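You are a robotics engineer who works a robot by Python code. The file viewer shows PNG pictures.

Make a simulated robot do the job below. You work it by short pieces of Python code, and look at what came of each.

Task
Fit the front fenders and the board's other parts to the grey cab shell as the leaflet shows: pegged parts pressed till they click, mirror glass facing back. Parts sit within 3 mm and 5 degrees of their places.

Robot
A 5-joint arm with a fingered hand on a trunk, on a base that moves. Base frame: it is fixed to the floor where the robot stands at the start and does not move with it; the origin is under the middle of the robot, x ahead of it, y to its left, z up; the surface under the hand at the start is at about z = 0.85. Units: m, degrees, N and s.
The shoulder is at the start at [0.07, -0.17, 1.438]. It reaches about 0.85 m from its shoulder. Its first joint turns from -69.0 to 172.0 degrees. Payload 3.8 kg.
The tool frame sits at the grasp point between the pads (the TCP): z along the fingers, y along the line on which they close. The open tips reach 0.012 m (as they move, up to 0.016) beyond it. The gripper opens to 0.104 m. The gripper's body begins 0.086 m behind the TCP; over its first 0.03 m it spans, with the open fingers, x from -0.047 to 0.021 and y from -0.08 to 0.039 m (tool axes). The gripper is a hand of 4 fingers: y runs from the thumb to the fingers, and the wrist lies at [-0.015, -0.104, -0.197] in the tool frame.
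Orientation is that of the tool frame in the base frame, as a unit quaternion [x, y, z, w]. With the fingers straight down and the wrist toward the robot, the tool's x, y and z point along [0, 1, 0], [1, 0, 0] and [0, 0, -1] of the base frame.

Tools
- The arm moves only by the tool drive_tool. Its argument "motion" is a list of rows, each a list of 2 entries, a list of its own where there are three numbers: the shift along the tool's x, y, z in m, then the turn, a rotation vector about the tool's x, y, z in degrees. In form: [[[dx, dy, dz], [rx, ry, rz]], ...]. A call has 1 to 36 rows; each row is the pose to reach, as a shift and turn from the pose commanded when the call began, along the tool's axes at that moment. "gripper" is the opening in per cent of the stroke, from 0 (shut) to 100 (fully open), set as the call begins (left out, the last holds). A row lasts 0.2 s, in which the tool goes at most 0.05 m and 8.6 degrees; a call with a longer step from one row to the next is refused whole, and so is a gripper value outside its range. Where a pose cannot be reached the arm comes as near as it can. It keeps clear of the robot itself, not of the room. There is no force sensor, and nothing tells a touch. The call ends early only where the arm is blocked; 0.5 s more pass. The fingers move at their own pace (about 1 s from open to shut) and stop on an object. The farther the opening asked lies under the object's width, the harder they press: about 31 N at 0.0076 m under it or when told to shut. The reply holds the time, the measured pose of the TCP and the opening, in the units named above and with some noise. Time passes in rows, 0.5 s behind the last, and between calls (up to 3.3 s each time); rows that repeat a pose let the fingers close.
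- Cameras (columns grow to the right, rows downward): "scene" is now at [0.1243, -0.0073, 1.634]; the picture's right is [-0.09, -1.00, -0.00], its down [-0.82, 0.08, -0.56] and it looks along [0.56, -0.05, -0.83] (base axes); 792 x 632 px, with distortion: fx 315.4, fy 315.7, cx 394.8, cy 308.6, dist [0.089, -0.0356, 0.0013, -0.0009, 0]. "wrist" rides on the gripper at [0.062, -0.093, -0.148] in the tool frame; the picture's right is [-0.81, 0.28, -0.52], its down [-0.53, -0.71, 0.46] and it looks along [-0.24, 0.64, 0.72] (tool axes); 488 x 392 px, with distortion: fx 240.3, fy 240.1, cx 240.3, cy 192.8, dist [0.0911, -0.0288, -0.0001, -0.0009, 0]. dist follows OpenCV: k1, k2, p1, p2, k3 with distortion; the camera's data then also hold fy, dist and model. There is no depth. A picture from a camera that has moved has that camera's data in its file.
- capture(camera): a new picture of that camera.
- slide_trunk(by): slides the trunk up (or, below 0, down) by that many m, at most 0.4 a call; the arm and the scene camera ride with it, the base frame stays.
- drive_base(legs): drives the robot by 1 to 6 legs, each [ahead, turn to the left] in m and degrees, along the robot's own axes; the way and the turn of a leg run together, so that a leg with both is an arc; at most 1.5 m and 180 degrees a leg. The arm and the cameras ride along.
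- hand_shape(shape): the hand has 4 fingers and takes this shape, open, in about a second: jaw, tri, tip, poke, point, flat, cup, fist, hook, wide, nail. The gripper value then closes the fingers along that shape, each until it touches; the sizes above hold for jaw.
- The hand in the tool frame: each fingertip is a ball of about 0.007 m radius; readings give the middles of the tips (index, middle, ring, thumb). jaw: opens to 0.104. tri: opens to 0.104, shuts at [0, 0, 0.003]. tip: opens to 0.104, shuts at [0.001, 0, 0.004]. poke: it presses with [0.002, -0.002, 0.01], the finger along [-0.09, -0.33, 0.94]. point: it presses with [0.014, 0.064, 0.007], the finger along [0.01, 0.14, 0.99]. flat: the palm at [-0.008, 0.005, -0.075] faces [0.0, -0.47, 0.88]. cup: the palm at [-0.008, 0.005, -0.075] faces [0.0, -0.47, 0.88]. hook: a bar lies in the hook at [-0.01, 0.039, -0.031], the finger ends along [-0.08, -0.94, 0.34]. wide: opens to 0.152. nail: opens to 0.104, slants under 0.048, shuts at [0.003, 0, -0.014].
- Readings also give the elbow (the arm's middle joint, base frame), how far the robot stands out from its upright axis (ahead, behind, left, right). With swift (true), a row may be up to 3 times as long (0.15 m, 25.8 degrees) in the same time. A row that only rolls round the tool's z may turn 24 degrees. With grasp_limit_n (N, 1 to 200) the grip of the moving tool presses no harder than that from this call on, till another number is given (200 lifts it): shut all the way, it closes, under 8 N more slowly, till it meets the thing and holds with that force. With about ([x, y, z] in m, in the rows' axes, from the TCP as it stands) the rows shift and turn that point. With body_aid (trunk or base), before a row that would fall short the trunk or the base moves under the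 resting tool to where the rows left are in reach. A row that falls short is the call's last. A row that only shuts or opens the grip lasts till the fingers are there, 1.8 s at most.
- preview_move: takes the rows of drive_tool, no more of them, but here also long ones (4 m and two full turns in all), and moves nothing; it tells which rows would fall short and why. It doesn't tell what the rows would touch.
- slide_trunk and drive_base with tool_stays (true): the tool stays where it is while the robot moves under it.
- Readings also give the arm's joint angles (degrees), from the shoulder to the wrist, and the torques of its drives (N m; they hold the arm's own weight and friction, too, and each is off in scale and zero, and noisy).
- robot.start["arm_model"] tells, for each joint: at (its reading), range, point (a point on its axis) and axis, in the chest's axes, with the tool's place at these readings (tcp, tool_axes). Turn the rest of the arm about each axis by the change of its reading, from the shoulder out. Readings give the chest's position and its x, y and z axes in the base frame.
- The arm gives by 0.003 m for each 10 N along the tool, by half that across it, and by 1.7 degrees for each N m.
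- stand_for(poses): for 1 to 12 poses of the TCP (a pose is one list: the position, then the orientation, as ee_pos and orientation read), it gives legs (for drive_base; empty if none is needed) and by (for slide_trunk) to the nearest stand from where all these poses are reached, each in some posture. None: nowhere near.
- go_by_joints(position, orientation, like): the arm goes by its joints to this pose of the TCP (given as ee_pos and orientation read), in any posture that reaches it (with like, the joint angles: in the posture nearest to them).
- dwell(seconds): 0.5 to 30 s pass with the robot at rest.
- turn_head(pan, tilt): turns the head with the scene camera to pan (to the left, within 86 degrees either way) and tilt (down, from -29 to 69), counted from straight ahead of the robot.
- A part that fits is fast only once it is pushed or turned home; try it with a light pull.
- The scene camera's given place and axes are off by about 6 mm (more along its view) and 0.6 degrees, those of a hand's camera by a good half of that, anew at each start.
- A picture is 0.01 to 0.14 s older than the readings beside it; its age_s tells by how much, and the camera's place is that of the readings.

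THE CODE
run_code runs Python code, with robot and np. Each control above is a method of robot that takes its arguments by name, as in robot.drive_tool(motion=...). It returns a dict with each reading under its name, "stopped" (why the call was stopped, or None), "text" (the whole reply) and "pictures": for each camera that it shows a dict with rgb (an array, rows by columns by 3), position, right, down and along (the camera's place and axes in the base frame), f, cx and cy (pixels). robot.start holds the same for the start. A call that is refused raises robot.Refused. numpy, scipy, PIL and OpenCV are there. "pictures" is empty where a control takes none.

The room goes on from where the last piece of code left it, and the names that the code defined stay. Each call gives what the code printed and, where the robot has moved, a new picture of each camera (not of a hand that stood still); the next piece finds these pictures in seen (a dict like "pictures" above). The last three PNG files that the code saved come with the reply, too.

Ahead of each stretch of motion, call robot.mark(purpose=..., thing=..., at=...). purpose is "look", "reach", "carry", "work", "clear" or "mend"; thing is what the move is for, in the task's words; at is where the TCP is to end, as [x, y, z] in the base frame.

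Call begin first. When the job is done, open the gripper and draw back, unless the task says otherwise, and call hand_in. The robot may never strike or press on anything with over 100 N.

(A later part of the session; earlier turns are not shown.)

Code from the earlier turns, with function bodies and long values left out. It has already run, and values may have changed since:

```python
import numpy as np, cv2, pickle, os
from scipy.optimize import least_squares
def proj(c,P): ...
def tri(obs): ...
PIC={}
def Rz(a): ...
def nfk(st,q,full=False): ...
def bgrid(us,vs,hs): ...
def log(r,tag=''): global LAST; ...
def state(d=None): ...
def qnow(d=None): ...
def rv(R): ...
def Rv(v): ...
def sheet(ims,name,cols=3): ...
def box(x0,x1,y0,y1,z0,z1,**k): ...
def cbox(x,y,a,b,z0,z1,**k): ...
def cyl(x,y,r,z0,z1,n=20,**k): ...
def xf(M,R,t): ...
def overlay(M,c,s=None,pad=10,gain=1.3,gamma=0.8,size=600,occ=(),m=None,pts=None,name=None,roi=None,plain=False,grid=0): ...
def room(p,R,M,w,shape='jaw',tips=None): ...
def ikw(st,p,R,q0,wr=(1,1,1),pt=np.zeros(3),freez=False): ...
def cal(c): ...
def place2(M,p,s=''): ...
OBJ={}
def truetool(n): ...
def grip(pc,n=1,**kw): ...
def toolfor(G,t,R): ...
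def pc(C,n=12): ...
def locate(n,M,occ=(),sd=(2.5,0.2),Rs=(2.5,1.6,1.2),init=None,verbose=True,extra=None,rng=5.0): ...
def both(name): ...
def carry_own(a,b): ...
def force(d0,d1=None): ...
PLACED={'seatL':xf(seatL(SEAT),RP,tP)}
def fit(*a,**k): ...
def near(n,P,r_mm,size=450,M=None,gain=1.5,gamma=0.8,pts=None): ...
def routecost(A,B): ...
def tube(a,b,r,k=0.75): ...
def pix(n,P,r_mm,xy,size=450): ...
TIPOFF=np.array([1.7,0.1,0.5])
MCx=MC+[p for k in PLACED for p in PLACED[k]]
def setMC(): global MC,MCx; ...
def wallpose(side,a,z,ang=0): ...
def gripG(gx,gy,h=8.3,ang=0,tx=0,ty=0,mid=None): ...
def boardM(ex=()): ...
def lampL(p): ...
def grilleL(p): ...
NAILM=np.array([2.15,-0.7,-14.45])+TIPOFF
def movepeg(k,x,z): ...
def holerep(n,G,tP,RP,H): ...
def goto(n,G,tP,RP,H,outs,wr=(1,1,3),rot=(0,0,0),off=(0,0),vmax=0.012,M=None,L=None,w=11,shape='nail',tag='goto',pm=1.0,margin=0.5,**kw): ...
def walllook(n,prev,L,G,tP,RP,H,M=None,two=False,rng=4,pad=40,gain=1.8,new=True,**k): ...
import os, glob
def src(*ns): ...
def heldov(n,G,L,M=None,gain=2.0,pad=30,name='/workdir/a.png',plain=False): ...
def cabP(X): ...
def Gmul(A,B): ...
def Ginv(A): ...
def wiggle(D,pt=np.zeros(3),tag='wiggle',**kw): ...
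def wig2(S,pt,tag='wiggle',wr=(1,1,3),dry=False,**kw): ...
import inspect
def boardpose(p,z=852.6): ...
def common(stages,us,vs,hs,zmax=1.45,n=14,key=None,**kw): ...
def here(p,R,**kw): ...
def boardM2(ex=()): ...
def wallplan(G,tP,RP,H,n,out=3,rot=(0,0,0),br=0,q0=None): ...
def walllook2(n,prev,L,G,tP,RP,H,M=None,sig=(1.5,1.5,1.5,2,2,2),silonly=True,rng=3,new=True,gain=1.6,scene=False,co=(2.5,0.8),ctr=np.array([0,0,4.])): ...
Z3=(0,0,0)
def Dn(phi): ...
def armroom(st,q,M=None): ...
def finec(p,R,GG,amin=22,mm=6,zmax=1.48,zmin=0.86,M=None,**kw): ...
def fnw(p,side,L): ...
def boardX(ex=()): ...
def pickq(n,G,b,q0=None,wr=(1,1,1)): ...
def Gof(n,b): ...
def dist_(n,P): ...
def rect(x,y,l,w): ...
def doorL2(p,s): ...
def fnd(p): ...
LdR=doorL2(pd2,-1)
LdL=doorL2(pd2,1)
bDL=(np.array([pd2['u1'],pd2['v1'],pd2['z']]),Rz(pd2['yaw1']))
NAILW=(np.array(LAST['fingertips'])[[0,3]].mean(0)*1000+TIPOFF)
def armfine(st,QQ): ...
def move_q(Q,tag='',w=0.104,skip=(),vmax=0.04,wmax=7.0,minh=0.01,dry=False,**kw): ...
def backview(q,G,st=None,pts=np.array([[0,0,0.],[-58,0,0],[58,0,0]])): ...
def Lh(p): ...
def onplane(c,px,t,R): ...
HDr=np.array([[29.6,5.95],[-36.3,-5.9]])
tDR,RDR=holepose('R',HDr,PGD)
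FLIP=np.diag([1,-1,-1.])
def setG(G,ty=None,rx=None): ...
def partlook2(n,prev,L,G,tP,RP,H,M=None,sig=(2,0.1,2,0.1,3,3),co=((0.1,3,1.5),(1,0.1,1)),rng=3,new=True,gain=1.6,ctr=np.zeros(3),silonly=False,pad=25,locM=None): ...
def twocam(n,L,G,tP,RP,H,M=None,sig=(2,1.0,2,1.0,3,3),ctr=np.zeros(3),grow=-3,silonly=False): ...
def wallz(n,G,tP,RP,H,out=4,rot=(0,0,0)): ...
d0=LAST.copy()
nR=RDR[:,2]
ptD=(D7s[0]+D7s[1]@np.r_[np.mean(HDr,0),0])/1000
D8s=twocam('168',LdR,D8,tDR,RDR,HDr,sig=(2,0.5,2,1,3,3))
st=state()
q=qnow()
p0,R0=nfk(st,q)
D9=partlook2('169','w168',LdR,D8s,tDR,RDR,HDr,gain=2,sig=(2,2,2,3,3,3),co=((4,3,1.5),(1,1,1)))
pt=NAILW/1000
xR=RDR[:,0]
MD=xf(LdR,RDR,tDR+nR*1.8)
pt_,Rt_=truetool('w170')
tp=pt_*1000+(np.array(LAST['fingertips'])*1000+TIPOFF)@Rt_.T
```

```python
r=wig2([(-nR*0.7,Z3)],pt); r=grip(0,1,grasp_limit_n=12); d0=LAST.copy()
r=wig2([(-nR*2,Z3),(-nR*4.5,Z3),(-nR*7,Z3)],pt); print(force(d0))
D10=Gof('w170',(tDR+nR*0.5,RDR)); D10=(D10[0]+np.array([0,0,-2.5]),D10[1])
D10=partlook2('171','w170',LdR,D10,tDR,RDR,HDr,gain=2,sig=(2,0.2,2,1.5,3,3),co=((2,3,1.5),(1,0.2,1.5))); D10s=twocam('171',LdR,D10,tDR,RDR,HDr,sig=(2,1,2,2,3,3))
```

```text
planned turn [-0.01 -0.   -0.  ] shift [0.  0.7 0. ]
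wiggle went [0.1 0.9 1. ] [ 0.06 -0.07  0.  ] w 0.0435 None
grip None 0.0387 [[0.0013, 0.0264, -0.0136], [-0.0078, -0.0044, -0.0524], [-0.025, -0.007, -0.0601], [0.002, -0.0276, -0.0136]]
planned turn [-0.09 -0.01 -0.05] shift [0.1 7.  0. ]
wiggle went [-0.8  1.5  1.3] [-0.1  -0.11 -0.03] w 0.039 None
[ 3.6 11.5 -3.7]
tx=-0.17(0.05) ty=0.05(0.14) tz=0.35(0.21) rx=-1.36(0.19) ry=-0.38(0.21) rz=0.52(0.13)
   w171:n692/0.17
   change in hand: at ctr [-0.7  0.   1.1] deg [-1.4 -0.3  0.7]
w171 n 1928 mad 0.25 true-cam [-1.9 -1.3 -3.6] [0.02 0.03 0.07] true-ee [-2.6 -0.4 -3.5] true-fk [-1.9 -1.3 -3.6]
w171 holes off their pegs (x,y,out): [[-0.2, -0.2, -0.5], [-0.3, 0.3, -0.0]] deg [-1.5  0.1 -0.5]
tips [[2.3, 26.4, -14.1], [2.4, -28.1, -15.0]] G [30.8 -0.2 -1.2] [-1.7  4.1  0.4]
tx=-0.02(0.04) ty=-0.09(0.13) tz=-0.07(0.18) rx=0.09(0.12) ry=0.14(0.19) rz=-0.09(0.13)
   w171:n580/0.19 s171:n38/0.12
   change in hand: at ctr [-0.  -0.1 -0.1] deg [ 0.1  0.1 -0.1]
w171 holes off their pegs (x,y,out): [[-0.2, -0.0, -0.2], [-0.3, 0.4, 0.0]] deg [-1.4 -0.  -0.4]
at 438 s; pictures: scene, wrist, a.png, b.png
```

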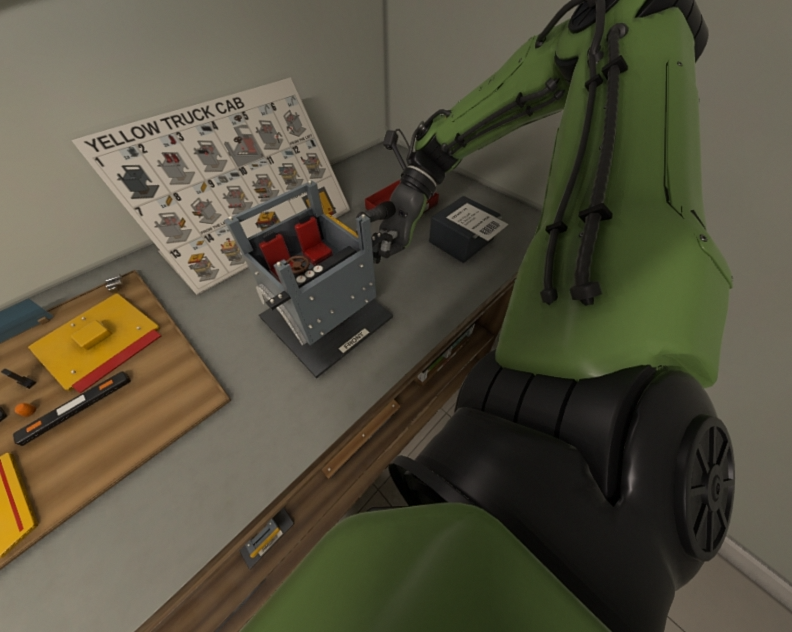

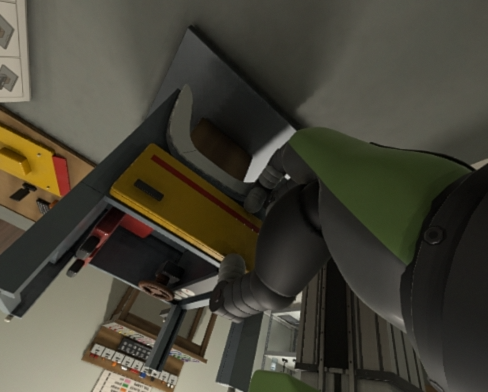

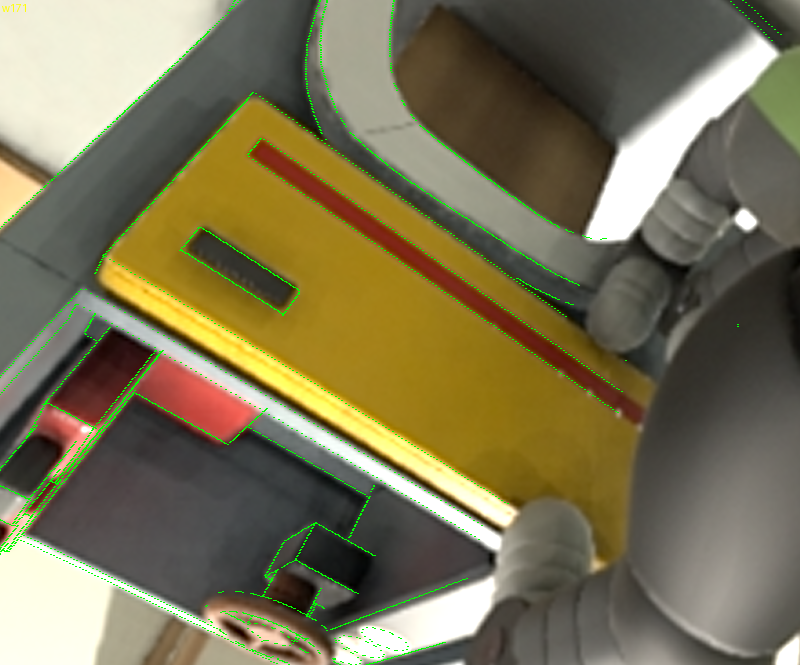

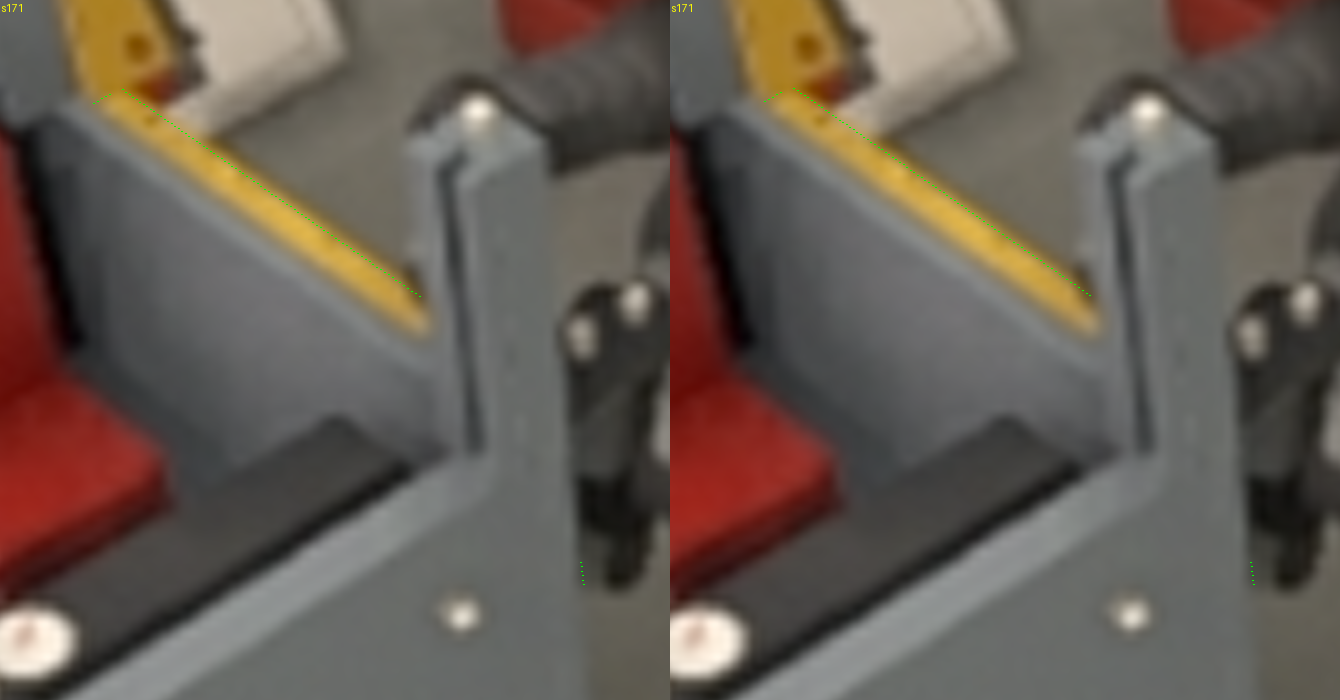

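```python
r=wig2([(nR*2.5,Z3),(nR*4.5,Z3)],pt); print(force(d0))
r=wig2([(nR*0,Z3),(nR*0,Z3),(nR*1.5,Z3),(nR*3.0,Z3)],pt,gripper=0,grasp_limit_n=1.5); print(force(d0))
D11=(D10s[0]+np.array([0,0,1.5]),D10s[1])
D11=partlook2('172','w171',LdR,D11,tDR,RDR,HDr,gain=2,sig=(2,0.3,2,0.5,3,3),co=((0.5,2,1),(1,0.3,2))); D11s=twocam('172',LdR,D11,tDR,RDR,HDr,sig=(2,1,2,2,3,3))
```

```text
planned turn [0.05 0.   0.03] shift [-0.  -4.5 -0. ]
wiggle went [-0.1 -0.2 -2.3] [0.08 0.14 0.13] w 0.039 None
[ 0.3  2.6 -2.9]
planned turn [0.03 0.   0.02] shift [-0. -3. -0.]
wiggle went [-0.2  0.8  2.2] [0.   0.02 0.05] w 0.0391 None
[ 0.3 -1.1 -2.1]
tx=0.00(0.05) ty=0.19(0.16) tz=0.15(0.23) rx=-0.16(0.19) ry=-0.26(0.21) rz=-0.01(0.13)
   w172:n705/0.18
   change in hand: at ctr [ 0.1  0.2 -1. ] deg [ 0.  -0.2  0.1]
w172 n 1925 mad 0.26 true-cam [-1.7 -2.6 -3.5] [-0.06 -0.03  0.08] true-ee [-2.4 -1.1 -2.5] true-fk [-1.7 -2.6 -3.5]
w172 holes off their pegs (x,y,out): [[-0.2, -0.3, -0.6], [-0.3, 0.4, 0.1]] deg [-1.5  0.4 -0.6]
tips [[2.4, 25.8, -14.1], [2.2, -28.5, -14.6]] G [30.9 -0.  -0.7] [-1.6  4.1  0.4]
tx=-0.02(0.04) ty=-0.07(0.12) tz=-0.03(0.17) rx=0.06(0.12) ry=0.21(0.18) rz=-0.12(0.12)
   w172:n582/0.19 s172:n37/0.10
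   change in hand: at ctr [-0.  -0.1 -0. ] deg [ 0.1  0.2 -0.1]
w172 holes off their pegs (x,y,out): [[-0.2, -0.1, -0.3], [-0.3, 0.4, 0.1]] deg [-1.4  0.2 -0.4]
at 440 s; pictures: scene, wrist, a.png, b.png
```

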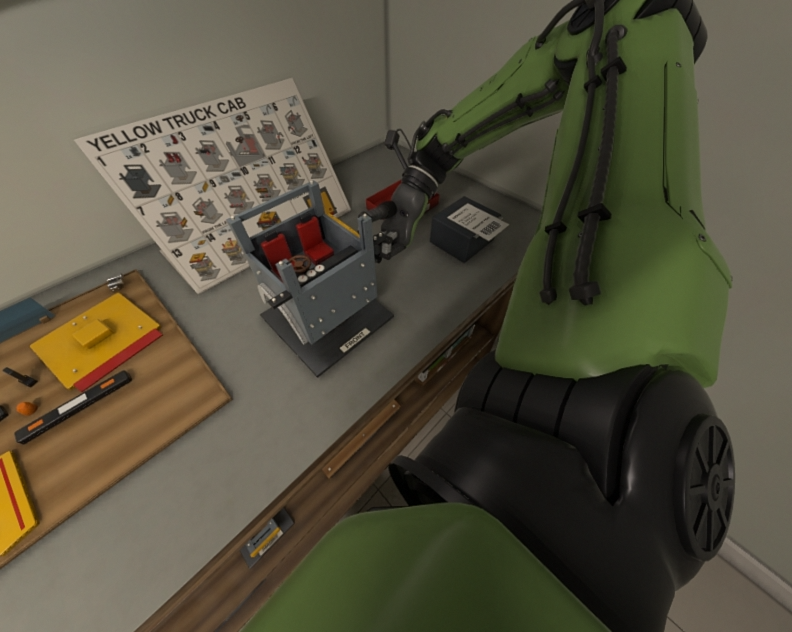

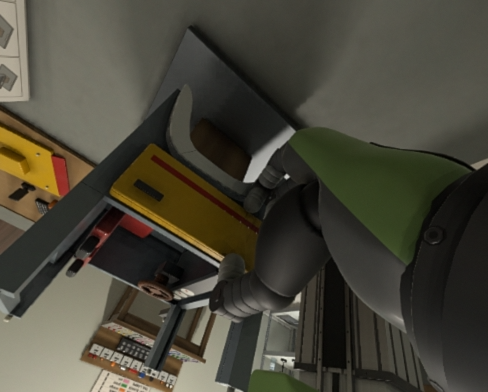

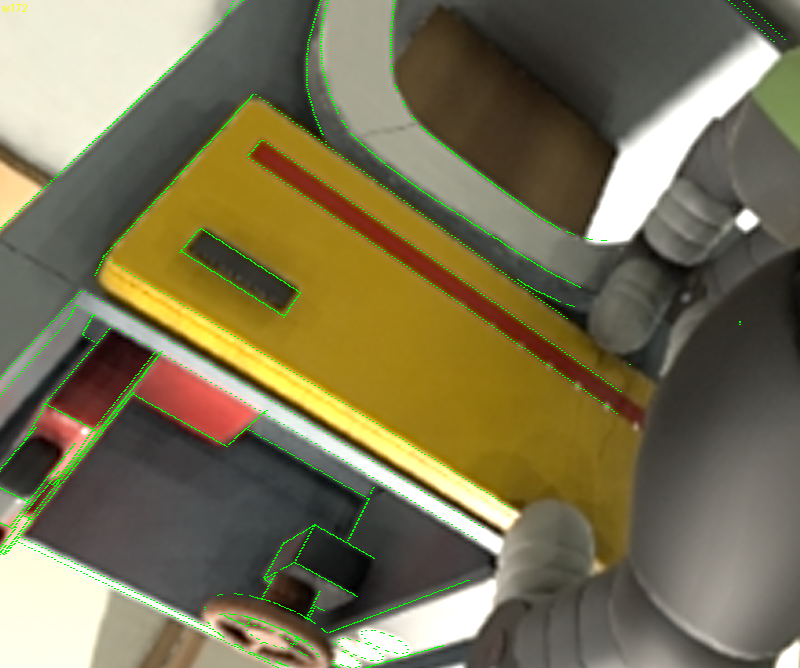

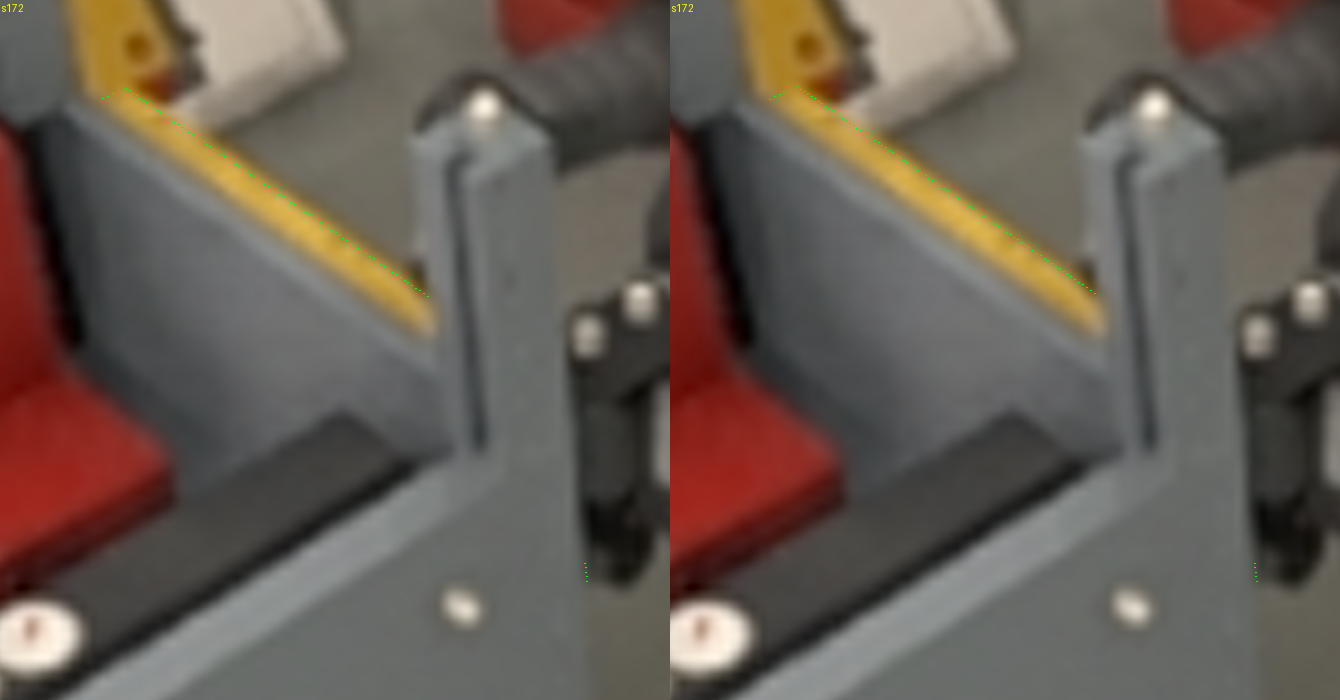

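```python
r=wig2([(nR*1.5,Z3),(nR*3.0,Z3)],pt); print(force(d0))
D12=(D11s[0]+np.array([0,0,2]),D11s[1])
D12=partlook2('173','w172',LdR,D12,tDR,RDR,HDr,gain=2,sig=(2,0.3,2,0.5,3,3),co=((0.5,2,1),(1,0.3,2))); D12s=twocam('173',LdR,D12,tDR,RDR,HDr,sig=(2,1,2,2,3,3)); os.remove('/workdir/b.png')
```

```text
planned turn [0.03 0.   0.01] shift [-0. -3. -0.]
wiggle went [ 0.5 -4.8  0.2] [ 0.04 -0.14 -0.1 ] w 0.0382 None
[-1.2 -0.8 -2. ]
tx=0.01(0.05) ty=-0.29(0.15) tz=0.09(0.24) rx=-0.36(0.19) ry=-0.03(0.22) rz=0.17(0.13)
   w173:n715/0.16
   change in hand: at ctr [ 0.4 -0.3  2.2] deg [-0.2 -0.2  0.1]
w173 n 1918 mad 0.24 true-cam [-2.2 -1.9 -4.2] [-0.05  0.    0.08] true-ee [-2.1 -1.  -2.6] true-fk [-2.2 -1.9 -4.2]
w173 holes off their pegs (x,y,out): [[-0.1, -0.3, -0.7], [-0.2, 0.3, 0.0]] deg [-1.5  0.4 -0.5]
tips [[2.2, 25.6, -13.7], [0.6, -26.4, -14.2]] G [31.3 -0.5  3.6] [-1.7  4.1  0.4]
tx=-0.05(0.04) ty=-0.16(0.12) tz=-0.20(0.18) rx=0.14(0.13) ry=0.11(0.19) rz=-0.06(0.13)
   w173:n587/0.19 s173:n38/0.13
   change in hand: at ctr [-0.1 -0.2 -0.2] deg [ 0.1  0.1 -0.1]
w173 holes off their pegs (x,y,out): [[-0.2, -0.1, -0.4], [-0.3, 0.5, 0.2]] deg [-1.4  0.2 -0.5]
at 442 s; pictures: scene, wrist, a.png
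```

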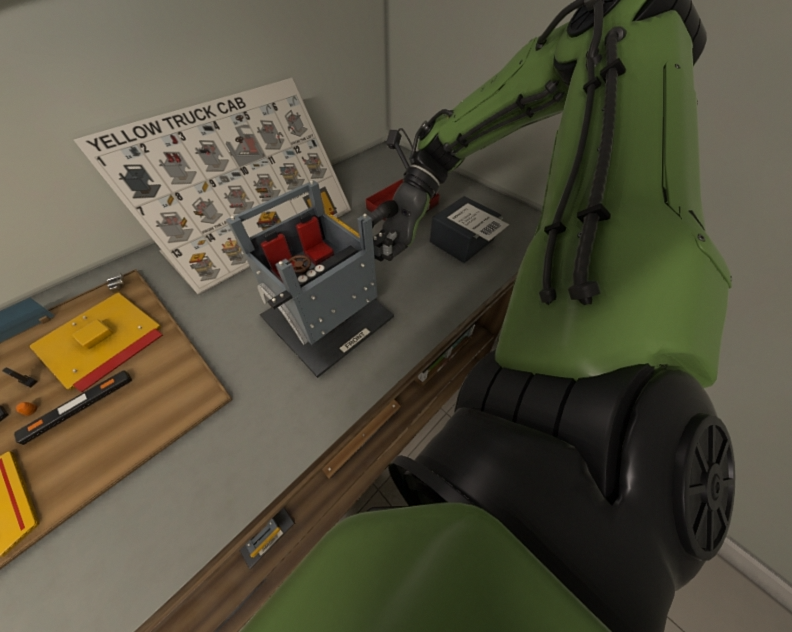

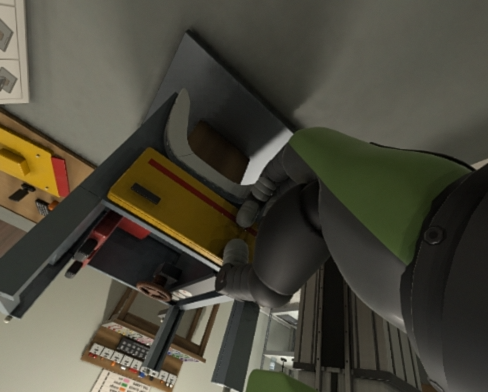

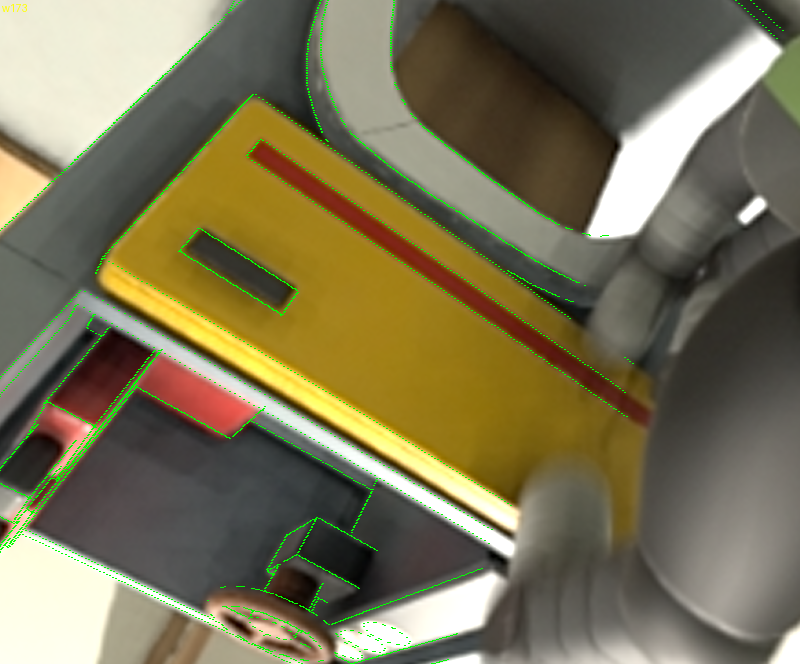

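```python
t_,R_=wallpose('R',68.0,1004.8,-0.1); PLACED['doorR']=xf(LdR,R_,t_); setMC()
tDL,RDL=wallpose('L',68.05,1004.8,0.0); HDl=HDr*[-1,1]
GL=gripG(-1.5,0,12.5,0,mid=NAILW)
GGa=bgrid((0.017,-0.02,-0.06,-0.1),np.arange(-0.4,0.36,0.02),np.arange(-20,80,2.))
A=finec(*toolfor(GL,*bDL),GGa,zmax=1.45); B=finec(*toolfor(GL,tDL,RDL),GGa,zmax=1.47); print(len(A),len(B))
def chain(Cs,ws=None,n=5,start=None,wq=1/170,wz=1.2,names=None):
    prev=(np.r_[state(),qnow()] if start is None else start)[None]; acc=np.zeros(1); back=[]; Ks=[]
    for i,C in enumerate(Cs):
        nc=(0.3 if ws is None else ws[i])*np.linalg.norm(C[:,9:12],axis=1)+0.08/(np.abs(C[:,11])+0.1)+(C[:,14] if C.shape[1]>14 else 0)
        if len(C)>3000: k=np.argsort(nc+0.4*np.random.default_rng(0).random(len(C)))[:3000]; C=C[k]; nc=nc[k]
        T=acc[:,None]+routecost(prev,C)+wz*np.abs(prev[:,None,3]-C[None,:,3])+wq*np.sqrt(np.maximum(0,(prev[:,4:9]**2).sum(1)[:,None]+(C[:,4:9]**2).sum(1)[None]-2*prev[:,4:9]@C[:,4:9].T))
        b=T.argmin(0); acc=T.min(0)+nc; back.append(b); Ks.append(C); prev=C
    i=int(acc.argmin()); print('cost %.2f'%acc[i]); out=[]
    for C,b in zip(Ks[::-1],back[::-1]): out.append(C[i]); i=b[i]
    out=out[::-1]
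    for j,r in enumerate(out): print('  %-10s u %.3f v %.2f h %3.0f z %.3f q'%(names[j] if names else '',*r[:4]),r[4:9].round(0),'sens',r[9:12].round(1),'arm %.3f'%r[13],r[14:].round(2))
    return out
o=chain([A,B])
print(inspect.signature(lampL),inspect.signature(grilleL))
tF,RF=wallpose('F',55.9,955.8,0); print(tF,RF.round(2))
for ang in (0,90,180,-90):
    G=gripG(0,0,10,ang,mid=NAILM); c=finec(*toolfor(G,tF,RF),bgrid((0.017,-0.04,-0.1,-0.16,-0.22),np.arange(-0.84,0.36,0.04),np.arange(-50,100,2.5)),zmax=1.47); print('front roll',ang,len(c))
    if len(c): c=c[np.argsort(np.linalg.norm(c[:,9:12],axis=1))]; pc(c[::max(1,len(c)//12)],5)
```

```text
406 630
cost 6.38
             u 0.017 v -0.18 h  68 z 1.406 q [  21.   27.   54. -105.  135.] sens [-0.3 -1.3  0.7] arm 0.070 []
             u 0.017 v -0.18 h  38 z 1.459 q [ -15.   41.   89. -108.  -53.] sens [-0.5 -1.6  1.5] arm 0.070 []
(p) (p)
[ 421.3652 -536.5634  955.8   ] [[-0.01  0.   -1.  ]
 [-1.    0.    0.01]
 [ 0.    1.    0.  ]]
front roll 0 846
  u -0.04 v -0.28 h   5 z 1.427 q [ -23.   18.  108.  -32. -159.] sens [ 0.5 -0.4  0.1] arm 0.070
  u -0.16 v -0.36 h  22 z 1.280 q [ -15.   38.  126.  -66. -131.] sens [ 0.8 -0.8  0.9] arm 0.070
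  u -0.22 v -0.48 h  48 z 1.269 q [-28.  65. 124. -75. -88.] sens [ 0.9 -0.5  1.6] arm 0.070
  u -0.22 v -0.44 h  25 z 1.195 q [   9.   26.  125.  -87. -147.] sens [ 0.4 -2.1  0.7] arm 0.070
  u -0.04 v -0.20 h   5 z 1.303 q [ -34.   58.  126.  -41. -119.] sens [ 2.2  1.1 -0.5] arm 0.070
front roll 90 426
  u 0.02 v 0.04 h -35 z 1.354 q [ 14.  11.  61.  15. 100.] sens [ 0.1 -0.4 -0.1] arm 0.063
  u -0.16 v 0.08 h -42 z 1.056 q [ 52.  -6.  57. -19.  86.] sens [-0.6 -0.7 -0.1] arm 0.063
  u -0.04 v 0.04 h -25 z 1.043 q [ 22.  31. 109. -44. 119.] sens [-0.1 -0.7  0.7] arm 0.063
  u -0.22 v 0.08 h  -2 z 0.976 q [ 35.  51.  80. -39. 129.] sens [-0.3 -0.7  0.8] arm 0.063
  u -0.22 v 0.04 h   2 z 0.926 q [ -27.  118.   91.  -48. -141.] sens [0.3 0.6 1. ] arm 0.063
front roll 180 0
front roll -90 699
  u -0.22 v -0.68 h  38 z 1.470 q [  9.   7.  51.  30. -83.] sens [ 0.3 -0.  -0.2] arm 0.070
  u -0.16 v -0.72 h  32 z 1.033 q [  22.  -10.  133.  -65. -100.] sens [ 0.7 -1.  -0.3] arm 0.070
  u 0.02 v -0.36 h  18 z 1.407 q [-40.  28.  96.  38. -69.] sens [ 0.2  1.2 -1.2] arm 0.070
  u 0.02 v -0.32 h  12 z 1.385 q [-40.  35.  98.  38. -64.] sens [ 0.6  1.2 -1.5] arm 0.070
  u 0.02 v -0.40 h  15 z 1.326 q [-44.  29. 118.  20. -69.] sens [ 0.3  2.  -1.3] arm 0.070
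at 442 s; pictures: none, as the robot has not moved
```

```python
def bestviews(P,n=8,dmax=0.6,cams='ws',after=None):
    L_=[]
    for k in PIC:
        if k[0] in cams and 'read' in PIC[k]:
            d,cs,uv=dist_(k,np.array(P,float)); H,W=PIC[k]['mask'].shape
            if d<dmax and cs>0.55 and 12<uv[0]<W-12 and 12<uv[1]<H-12 and not PIC[k]['mask'][int(uv[1]),int(uv[0])]:
                c=cal(k); v=c['position']*1000-P; L_.append((round(d*cs*1000/c['f'],2),k,int(np.degrees(np.arctan2(v[1],v[0]))),int(np.degrees(np.arcsin(v[2]/np.linalg.norm(v)))),PIC[k].get('own') is not None))
    return sorted(L_)[:n]
for nm,P in (('screen',[862,-165,875]),('lampA',[837,-113,860]),('beacon1',[675,-153,865]),('beacon2',[653,-76,865]),('horn',[865,-340,862])): print(nm,bestviews(P,14))
```

```text
screen [(np.float64(0.43), 'w10', 171, 47, True), (np.float64(0.43), 'w11', 171, 47, True), (np.float64(0.57), 'w9', 154, 55, True), (np.float64(1.17), 'w29', 113, 25, True), (np.float64(1.24), 'w30', 115, 19, True), (np.float64(1.24), 'w31', 115, 19, True), (np.float64(1.24), 'w47', 125, 39, False), (np.float64(1.4), 'w32', 115, 31, True), (np.float64(1.56), 'w148', 178, 17, True), (np.float64(1.63), 'w145', 179, 20, True), (np.float64(1.7), 'w3', -139, 43, True), (np.float64(2.06), 'w2', -140, 52, True)]
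lampA [(np.float64(0.98), 'w29', 112, 33, True), (np.float64(1.0), 'w45', 128, 41, True), (np.float64(1.01), 'w46', 128, 41, True), (np.float64(1.05), 'w31', 115, 26, True), (np.float64(1.06), 'w30', 115, 26, True), (np.float64(1.07), 'w116', 154, 35, True), (np.float64(1.09), 'w44', 128, 44, True), (np.float64(1.13), 'w115', 153, 39, True), (np.float64(1.18), 'w118', 154, 41, True), (np.float64(1.18), 'w47', 128, 48, False), (np.float64(1.19), 'w32', 115, 38, True), (np.float64(1.55), 'w145', -173, 23, True), (np.float64(1.69), 'w3', -130, 42, True), (np.float64(2.05), 'w2', -130, 51, True)]
beacon1 [(np.float64(1.03), 'w147', -178, 27, True), (np.float64(1.04), 'w146', -178, 27, True), (np.float64(1.08), 'w148', -178, 30, True), (np.float64(1.16), 'w145', -178, 34, True), (np.float64(1.2), 'w3', -105, 53, True), (np.float64(1.56), 'w2', -106, 61, True)]
beacon2 [(np.float64(0.49), 'w120', 102, 70, True), (np.float64(0.88), 'w147', -159, 28, True), (np.float64(0.89), 'w146', -159, 28, True), (np.float64(0.93), 'w148', -160, 31, True), (np.float64(1.01), 'w145', -159, 35, True), (np.float64(1.5), 'w157', -109, 19, True), (np.float64(1.5), 'w159', -109, 19, True), (np.float64(1.51), 'w160', -111, 19, True), (np.float64(1.51), 'w161', -111, 19, True), (np.float64(1.53), 'w156', -109, 20, True)]
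horn [(np.float64(0.96), 'w10', 117, 28, True), (np.float64(0.96), 'w11', 117, 29, True), (np.float64(1.1), 'w12', 116, 40, False), (np.float64(1.1), 'w9', 113, 34, True), (np.float64(1.63), 'w29', 104, 18, True), (np.float64(1.69), 'w31', 106, 14, True), (np.float64(1.7), 'w3', -171, 51, True), (np.float64(1.71), 'w30', 106, 14, True), (np.float64(1.77), 'w146', 157, 15, True), (np.float64(1.77), 'w147', 157, 15, True), (np.float64(1.83), 'w148', 157, 17, True), (np.float64(1.89), 'w145', 157, 20, True), (np.float64(1.93), 'w32', 106, 22, True), (np.float64(2.06), 'w2', -171, 59, True)]
at 442 s; pictures: none, as the robot has not moved
```

```python
sheet([near(n,np.array([862,-165,872.]),85,size=500,gain=1.5) for n in ('w10','w9','w29','w47','w145','w3')],'/workdir/a.png',3)
sheet([near(n,np.array(P),26,size=380,gain=1.5) for n,P in (('w120',[653,-76,865.]),('w147',[653,-76,865.]),('w3',[653,-76,865.]),('w147',[675,-153,865.]),('w10',[865,-340,862.]),('w12',[865,-340,862.]),('w9',[865,-340,862.]),('w3',[865,-340,862.]))],'/workdir/b.png',4)
```

```text
at 442 s; pictures: a.png, b.png
```

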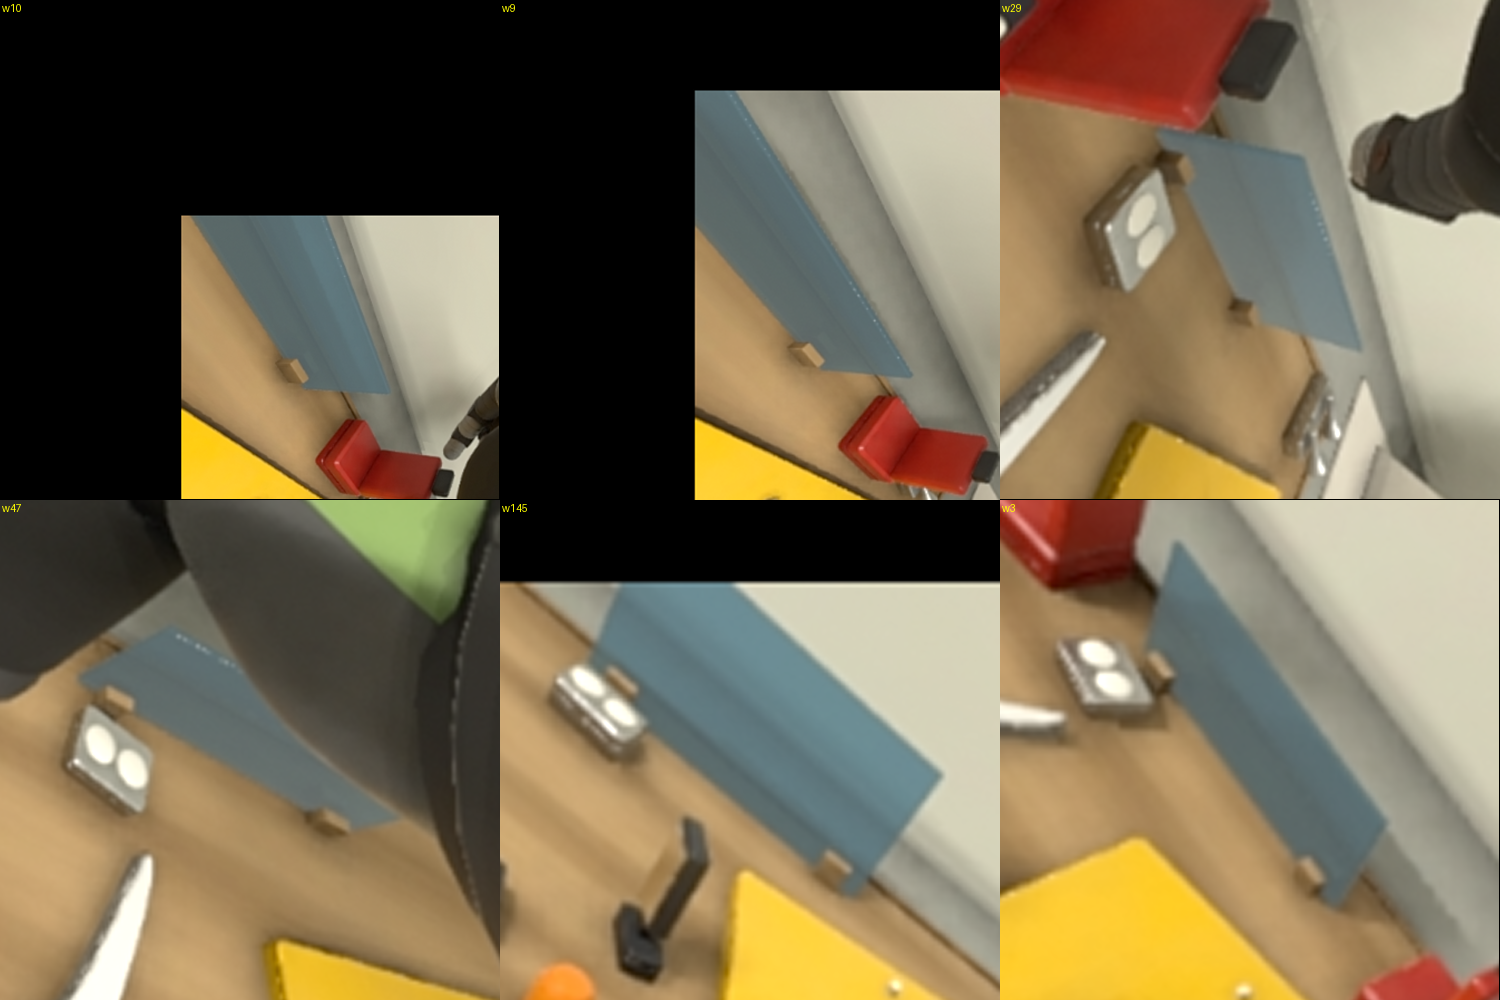

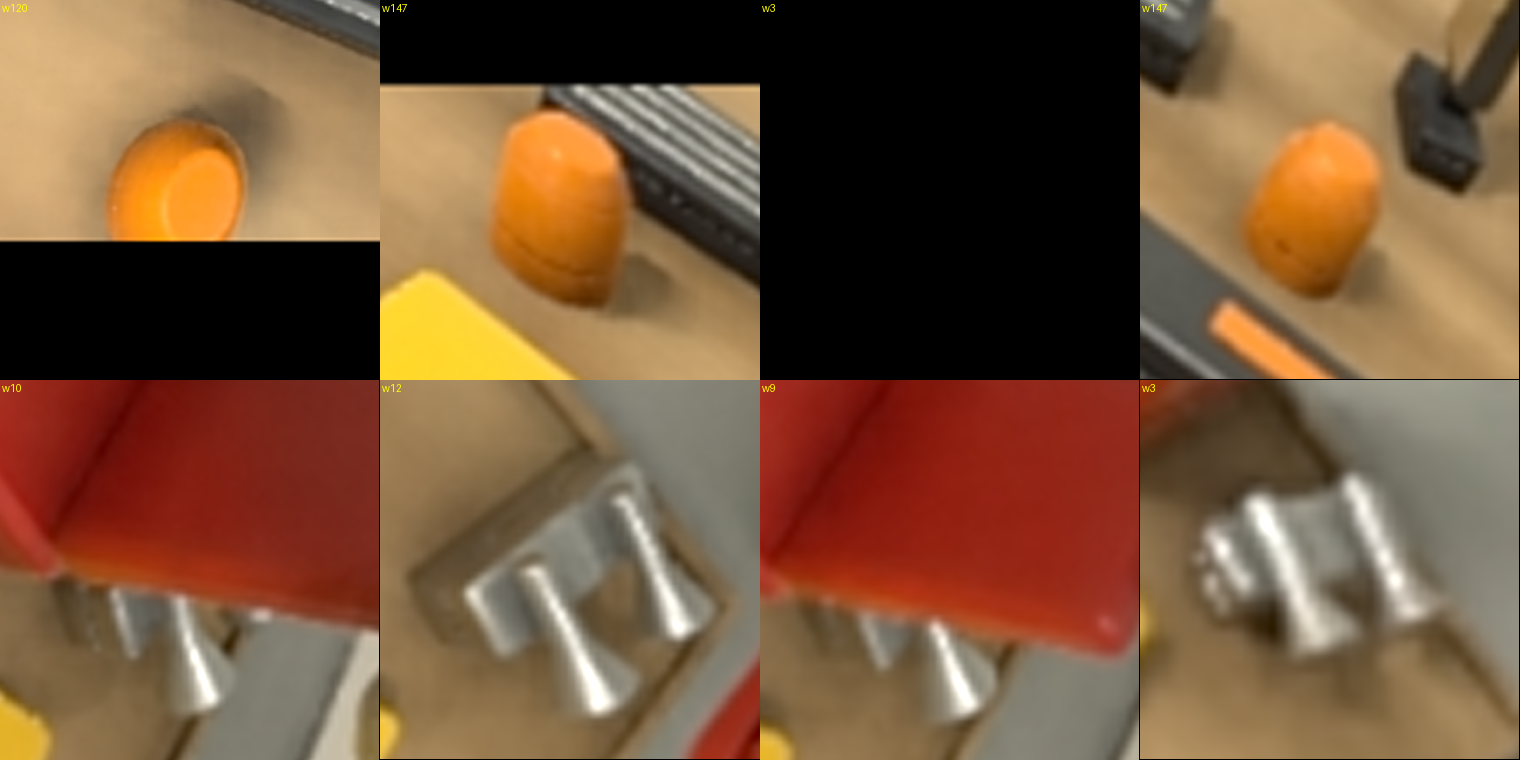

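```python
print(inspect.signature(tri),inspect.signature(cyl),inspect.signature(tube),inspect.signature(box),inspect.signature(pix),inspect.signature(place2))
def nearpx(n,P,r,size,X):
    c=cal(n); P=np.array(P,float); uv=proj(c,P[None]/1000)[0]; rp=r/1000*c['f']/((P/1000-c['position'])@c['along']); return uv+(np.array(X,float)-size/2)*2*rp/size
Pw=[862,-165,872.]
def tri2(obs):
    f=lambda X: np.concatenate([proj(cal(n),X[None]/1000)[0]-px for n,px in obs]); o=least_squares(f,np.array(Pw)); return o.x.round(1),np.abs(o.fun).max().round(1)
g=lambda n,x,y:(n,nearpx(n,Pw,85,500,(x,y)))
print('top right',tri2([g('w3',387,323),g('w29',362,350),g('w145',442,275),g('w9',412,377)]))
print('top left',tri2([g('w3',178,43),g('w29',305,158),g('w47',168,128)]))
print('bottom right',tri2([g('w3',340,408),g('w145',355,398),g('w9',318,372)]))
print('bottom left',tri2([g('w29',160,133),g('w47',78,183),g('w3',145,150)]))
print('block R top',tri2([g('w3',307,372),g('w145',333,368),g('w29',243,310),g('w47',330,318),g('w9',308,352)]))
print('block L top',tri2([g('w3',160,168),g('w145',122,180),g('w29',178,165),g('w47',118,198)]))
```

```text
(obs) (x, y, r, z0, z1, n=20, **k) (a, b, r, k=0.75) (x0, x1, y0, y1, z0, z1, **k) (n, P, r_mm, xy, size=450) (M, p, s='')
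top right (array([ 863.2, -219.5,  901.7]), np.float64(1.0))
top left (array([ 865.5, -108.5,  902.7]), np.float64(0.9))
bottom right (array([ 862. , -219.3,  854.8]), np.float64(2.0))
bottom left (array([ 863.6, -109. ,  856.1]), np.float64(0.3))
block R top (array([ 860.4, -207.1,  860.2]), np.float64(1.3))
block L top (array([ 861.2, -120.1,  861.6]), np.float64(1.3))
at 442 s; pictures: none, as the robot has not moved
```

```python
g=lambda n,x,y:(n,np.array(pix(n,np.array(Pw),85,(x,y),500)[-1] if isinstance(pix(n,np.array(Pw),85,(x,y),500),tuple) else pix(n,np.array(Pw),85,(x,y),500)))
print(g('w3',387,323))
print('top right',tri2([g('w3',387,323),g('w29',362,350),g('w145',442,275),g('w9',412,377)]))
print('top left',tri2([g('w3',178,43),g('w29',305,158),g('w47',168,128)]))
print('bottom right',tri2([g('w3',340,408),g('w145',355,398),g('w9',318,372)]))
print('bottom left',tri2([g('w29',160,133),g('w47',78,183),g('w3',145,150)]))
print('block R top',tri2([g('w3',307,372),g('w145',333,368),g('w29',243,310),g('w47',330,318),g('w9',308,352)]))
print('block L top',tri2([g('w3',160,168),g('w145',122,180),g('w29',178,165),g('w47',118,198)]))
```

```text
('w3', array([191.8425, 133.9547]))
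top right (array([ 863.1, -229.2,  907.5]), np.float64(0.3))
top left (array([ 865.7, -100.6,  907. ]), np.float64(1.0))
bottom right (array([ 860.7, -228.9,  853.6]), np.float64(2.2))
bottom left (array([ 863.5, -100.5,  854.3]), np.float64(0.4))
block R top (array([ 860.1, -214.4,  858.5]), np.float64(1.6))
block L top (array([ 860.9, -113.4,  860.2]), np.float64(1.2))
at 442 s; pictures: none, as the robot has not moved
```

```python
RX90=Rv([90,0,0])
def screenL(p): return [cbox(0,0,p['L'],p['t'],0,p['H'],rho=0.1)]   # x along its length, y through it, z up
def screenM(p): return xf(screenL(p),Rz(p['yaw'])@Rv([p['lean'],0,0]),np.array([p['u'],p['v'],p['z']]))
ps0=dict(u=863,v=-164.8,z=852.6,yaw=88.8,lean=2,L=128.5,H=54.5,t=3.)
vs=['w3','w2','w9','w10','w29','w30','w32','w145','w148']
ps=fit(screenM,ps0,dict(u=2,v=2,z=0.5,yaw=1,lean=3,L=2,H=2,t=1),vs,Rs=(2.5,1.6,1.2),silonly=True,own=np.array([0.8]*3+[0.08]*3))
def blocksM(p): 
    return xf([cbox(s*50.5,0,10,13,0,7) for s in (-1,1)],Rz(p['yaw']),np.array([p['u'],p['v'],852.6]))
sheet([overlay(screenM(ps)+blocksM(ps),n,size=500,gain=1.4) for n in ('w3','w9','w29','w145','w47','s157')],'/workdir/a.png',3)
def beaconL(p):
    zs=[0,p['h1'],p['h2'],p['H']]; return [cyl(0,0,p['r'],0,p['h2']),cyl(0,0,p['rt'],p['h2'],p['H'])]
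Pb=lambda u,v:np.array([u,v,865.])
for nm,obs in (('b2 top',[('w120',pix('w120',Pb(653,-76),26,(198,198),380)),('w147',pix('w147',Pb(653,-76),26,(188,145),380))]),):
    print(nm,tri2(obs))
```

```text
u=864.25(0.41) v=-164.77(0.38) z=852.45(0.33) yaw=89.22(0.06) lean=-0.01(0.16) L=128.80(0.29) H=55.07(0.16) t=2.31(0.20)
   w3:n128/0.18 w2:n98/0.34 w9:n243/0.17 w10:n199/0.16 w29:n132/0.17 w30:n105/0.25 w32:n89/0.19 w145:n123/0.08 w148:n107/0.10
   own w3 [0.   0.06 0.17 0.01 0.02 0.03]
   own w2 [-0.19  0.16  0.3  -0.01  0.02  0.  ]
   own w9 [ 0.05  0.04  0.12  0.03  0.02 -0.03]
   own w10 [ 0.84  0.68 -0.55 -0.02 -0.01 -0.01]
   own w29 [ 0.28 -0.41 -0.64  0.    0.01 -0.05]
   own w30 [ 0.17 -0.03 -0.06  0.03  0.01 -0.03]
   own w32 [ 0.2  -0.04 -0.28 -0.03  0.    0.  ]
   own w145 [-0.11 -0.12  0.55 -0.01 -0.   -0.  ]
   own w148 [ 0.17  0.5   0.58 -0.05 -0.01  0.04]
b2 top (array([652.2, -75.3, 871.4]), np.float64(0.5))
at 442 s; pictures: a.png
```

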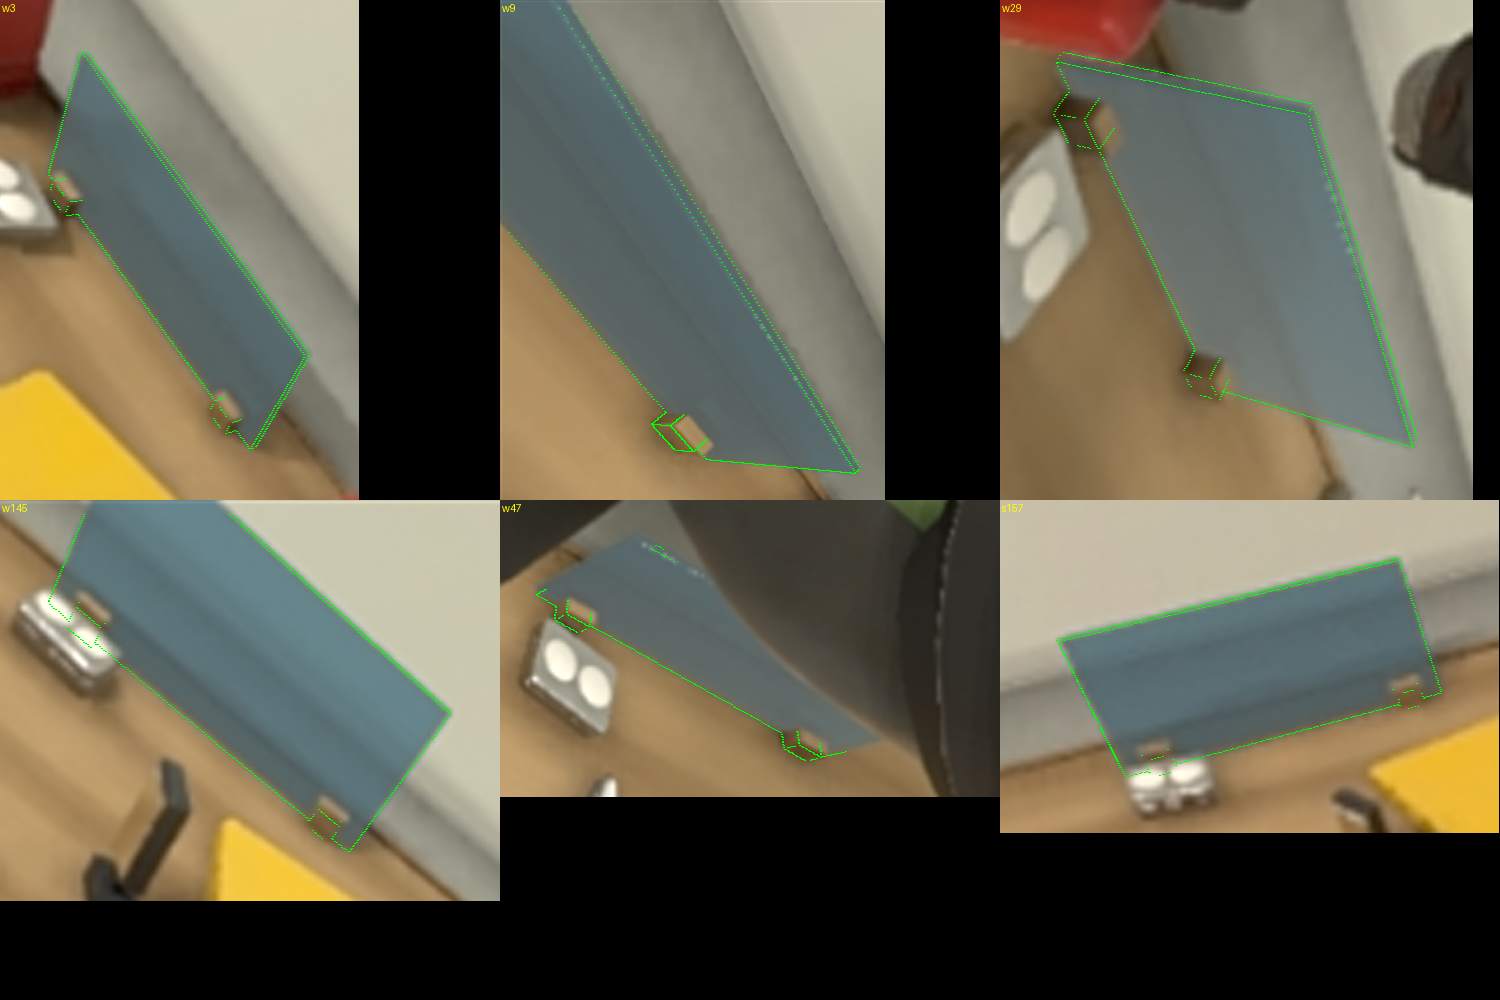

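```python
pl_=OBJ['lamps'].p; pg_=OBJ['grille'].p; pp_=OBJ['panel'].p; pb_=OBJ['bumper'].p
Llamp=lampL(pl_); Lgr=grilleL(pg_); ZB=852.5
ONB=dict(doorL=(LdL,bDL),lampA=(Llamp,(np.array([pl_['u1'],pl_['v1'],ZB]),Rz(pl_['yaw1']))),lampB=(Llamp,(np.array([pl_['u2'],pl_['v2'],ZB]),Rz(pl_['yaw2']))),grille=(Lgr,(np.array([pg_['u'],pg_['v'],ZB]),Rz(pg_['yaw']))),
  screen=(screenL(ps),(np.array([ps['u'],ps['v'],ps['z']]),Rz(ps['yaw']))))
RIM=[p for p in boardM(tuple(OBJ))]; print(len(RIM))
for p in RIM: p['use']=False
ROUGH=dict(beacon1=[cyl(675,-153,10,ZB,872,use=False)],beacon2=[cyl(652.5,-75.5,10,ZB,872,use=False)],horn=[cbox(865,-340,36,40,ZB,874,use=False)],blocks=xf([cbox(s*50.5,0,10,13,0,9,use=False) for s in (-1,1)],Rz(ps['yaw']),np.array([ps['u'],ps['v'],ZB])))
OLD=['panel','bumper','roof','mirrors']
def boardX(ex=()):
    return RIM+[p for k in OLD if k not in ex for p in OBJ[k].M()]+[p for k,(L,b) in ONB.items() if k not in ex for p in xf(L,b[1],b[0])]+[p for k,M in ROUGH.items() if k not in ex for p in M]
GGb=bgrid((0.017,-0.03,-0.08,-0.14),np.arange(-0.6,0.36,0.03),np.arange(-40,100,2.5))
def opts(poses,GG=GGb,**k):
    out=[]
    for i,(p,R,c0) in enumerate(poses):
        c=finec(p,R,GG,**{**dict(zmax=1.45,mm=8),**k}); print(len(c),end=' ')
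        if len(c): out.append(np.c_[c,np.full(len(c),c0),np.full(len(c),i)])
    print(); return np.concatenate(out)
def pickroom(name,G,w):
    p,R=toolfor(G,*ONB[name][1]); return room(p*1000,R,boardX((name,)),w,'nail')
for nm,ws in (('lampA',(30,36)),('lampB',(30,36)),('grille',(35,))):
    for ang in (0,180,90,-90)[:2*len(ws)]:
        print(nm,ang,{k:v for k,v in pickroom(nm,gripG(0,0,10,ang,mid=NAILM),ws[abs(ang)==90]).items() if v<12})
```

```text
2
lampA 0 {'index': -7.1, 'middle': -7.3, 'ring': -9.7, 'palm': 10.6}
lampA 180 {'thumb': -9.7}
lampA 90 {'middle': 5.0, 'ring': -8.5}
lampA -90 {}
lampB 0 {'ring': 10.0, 'thumb': -1.1}
lampB 180 {'index': 1.4, 'middle': 9.5}
lampB 90 {'thumb': -2.8}
lampB -90 {'index': 1.2}
grille 0 {'index': 6.2, 'middle': -3.9, 'ring': -0.2}
grille 180 {'thumb': 3.9}
at 442 s; pictures: none, as the robot has not moved
```

```python
for p in RIM: print(np.round(p['poly'],1).tolist(),p['z'],p['t'])
def rimM(p):
    a,b,w=p['a']/2,p['b']/2,p['w']; z0,z1=847.8,p['z']
    M=[box(-a,a,-b,-b+w,z0,z1,rho=0.2),box(-a,a,b-w,b,z0,z1,rho=0.2),box(-a,-a+w,-b+w,b-w,z0,z1,rho=0.2),box(a-w,a,-b+w,b-w,z0,z1,rho=0.2),box(-a+w,a-w,-b+w,b-w,z0,ZB,use=False)]
    return xf(M,Rz(p['yaw']),np.array([p['u'],p['v'],0]))
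vs=['w145','w146','w148','w149','w154','w155','w156','w159','w160','w43','w56','w61','w3','w9','w29']
pr0=dict(u=681,v=-162,a=418,b=436,w=4.5,z=857,yaw=0)
pr=fit(rimM,pr0,dict(u=5,v=5,a=5,b=5,w=1,z=1,yaw=1),vs,Rs=(5,3,2,1.4),own=np.array([0.5]*3+[0.05]*3),verbose=False); print({k:round(v,2) for k,v in pr.items()})
sheet([overlay(rimM(pr),n,size=650,gain=1.4,roi=(0,0,488,392)) for n in ('w145','w156','w154','w61','w3','w43')],'/workdir/a.png',3)
```

```text
[[467.0, -381.0], [471.0, -381.0], [471.0, 56.0], [467.0, 56.0]] (848, 857.5) [0. 0. 0.]
[[467.0, 53.0], [891.0, 53.0], [891.0, 57.0], [467.0, 57.0]] (848, 857.5) [0. 0. 0.]
{'u': 680.2, 'v': -162.45, 'a': 415.93, 'b': 432.7, 'w': 3.12, 'z': 857.42, 'yaw': -0.58}
at 442 s; pictures: a.png
```

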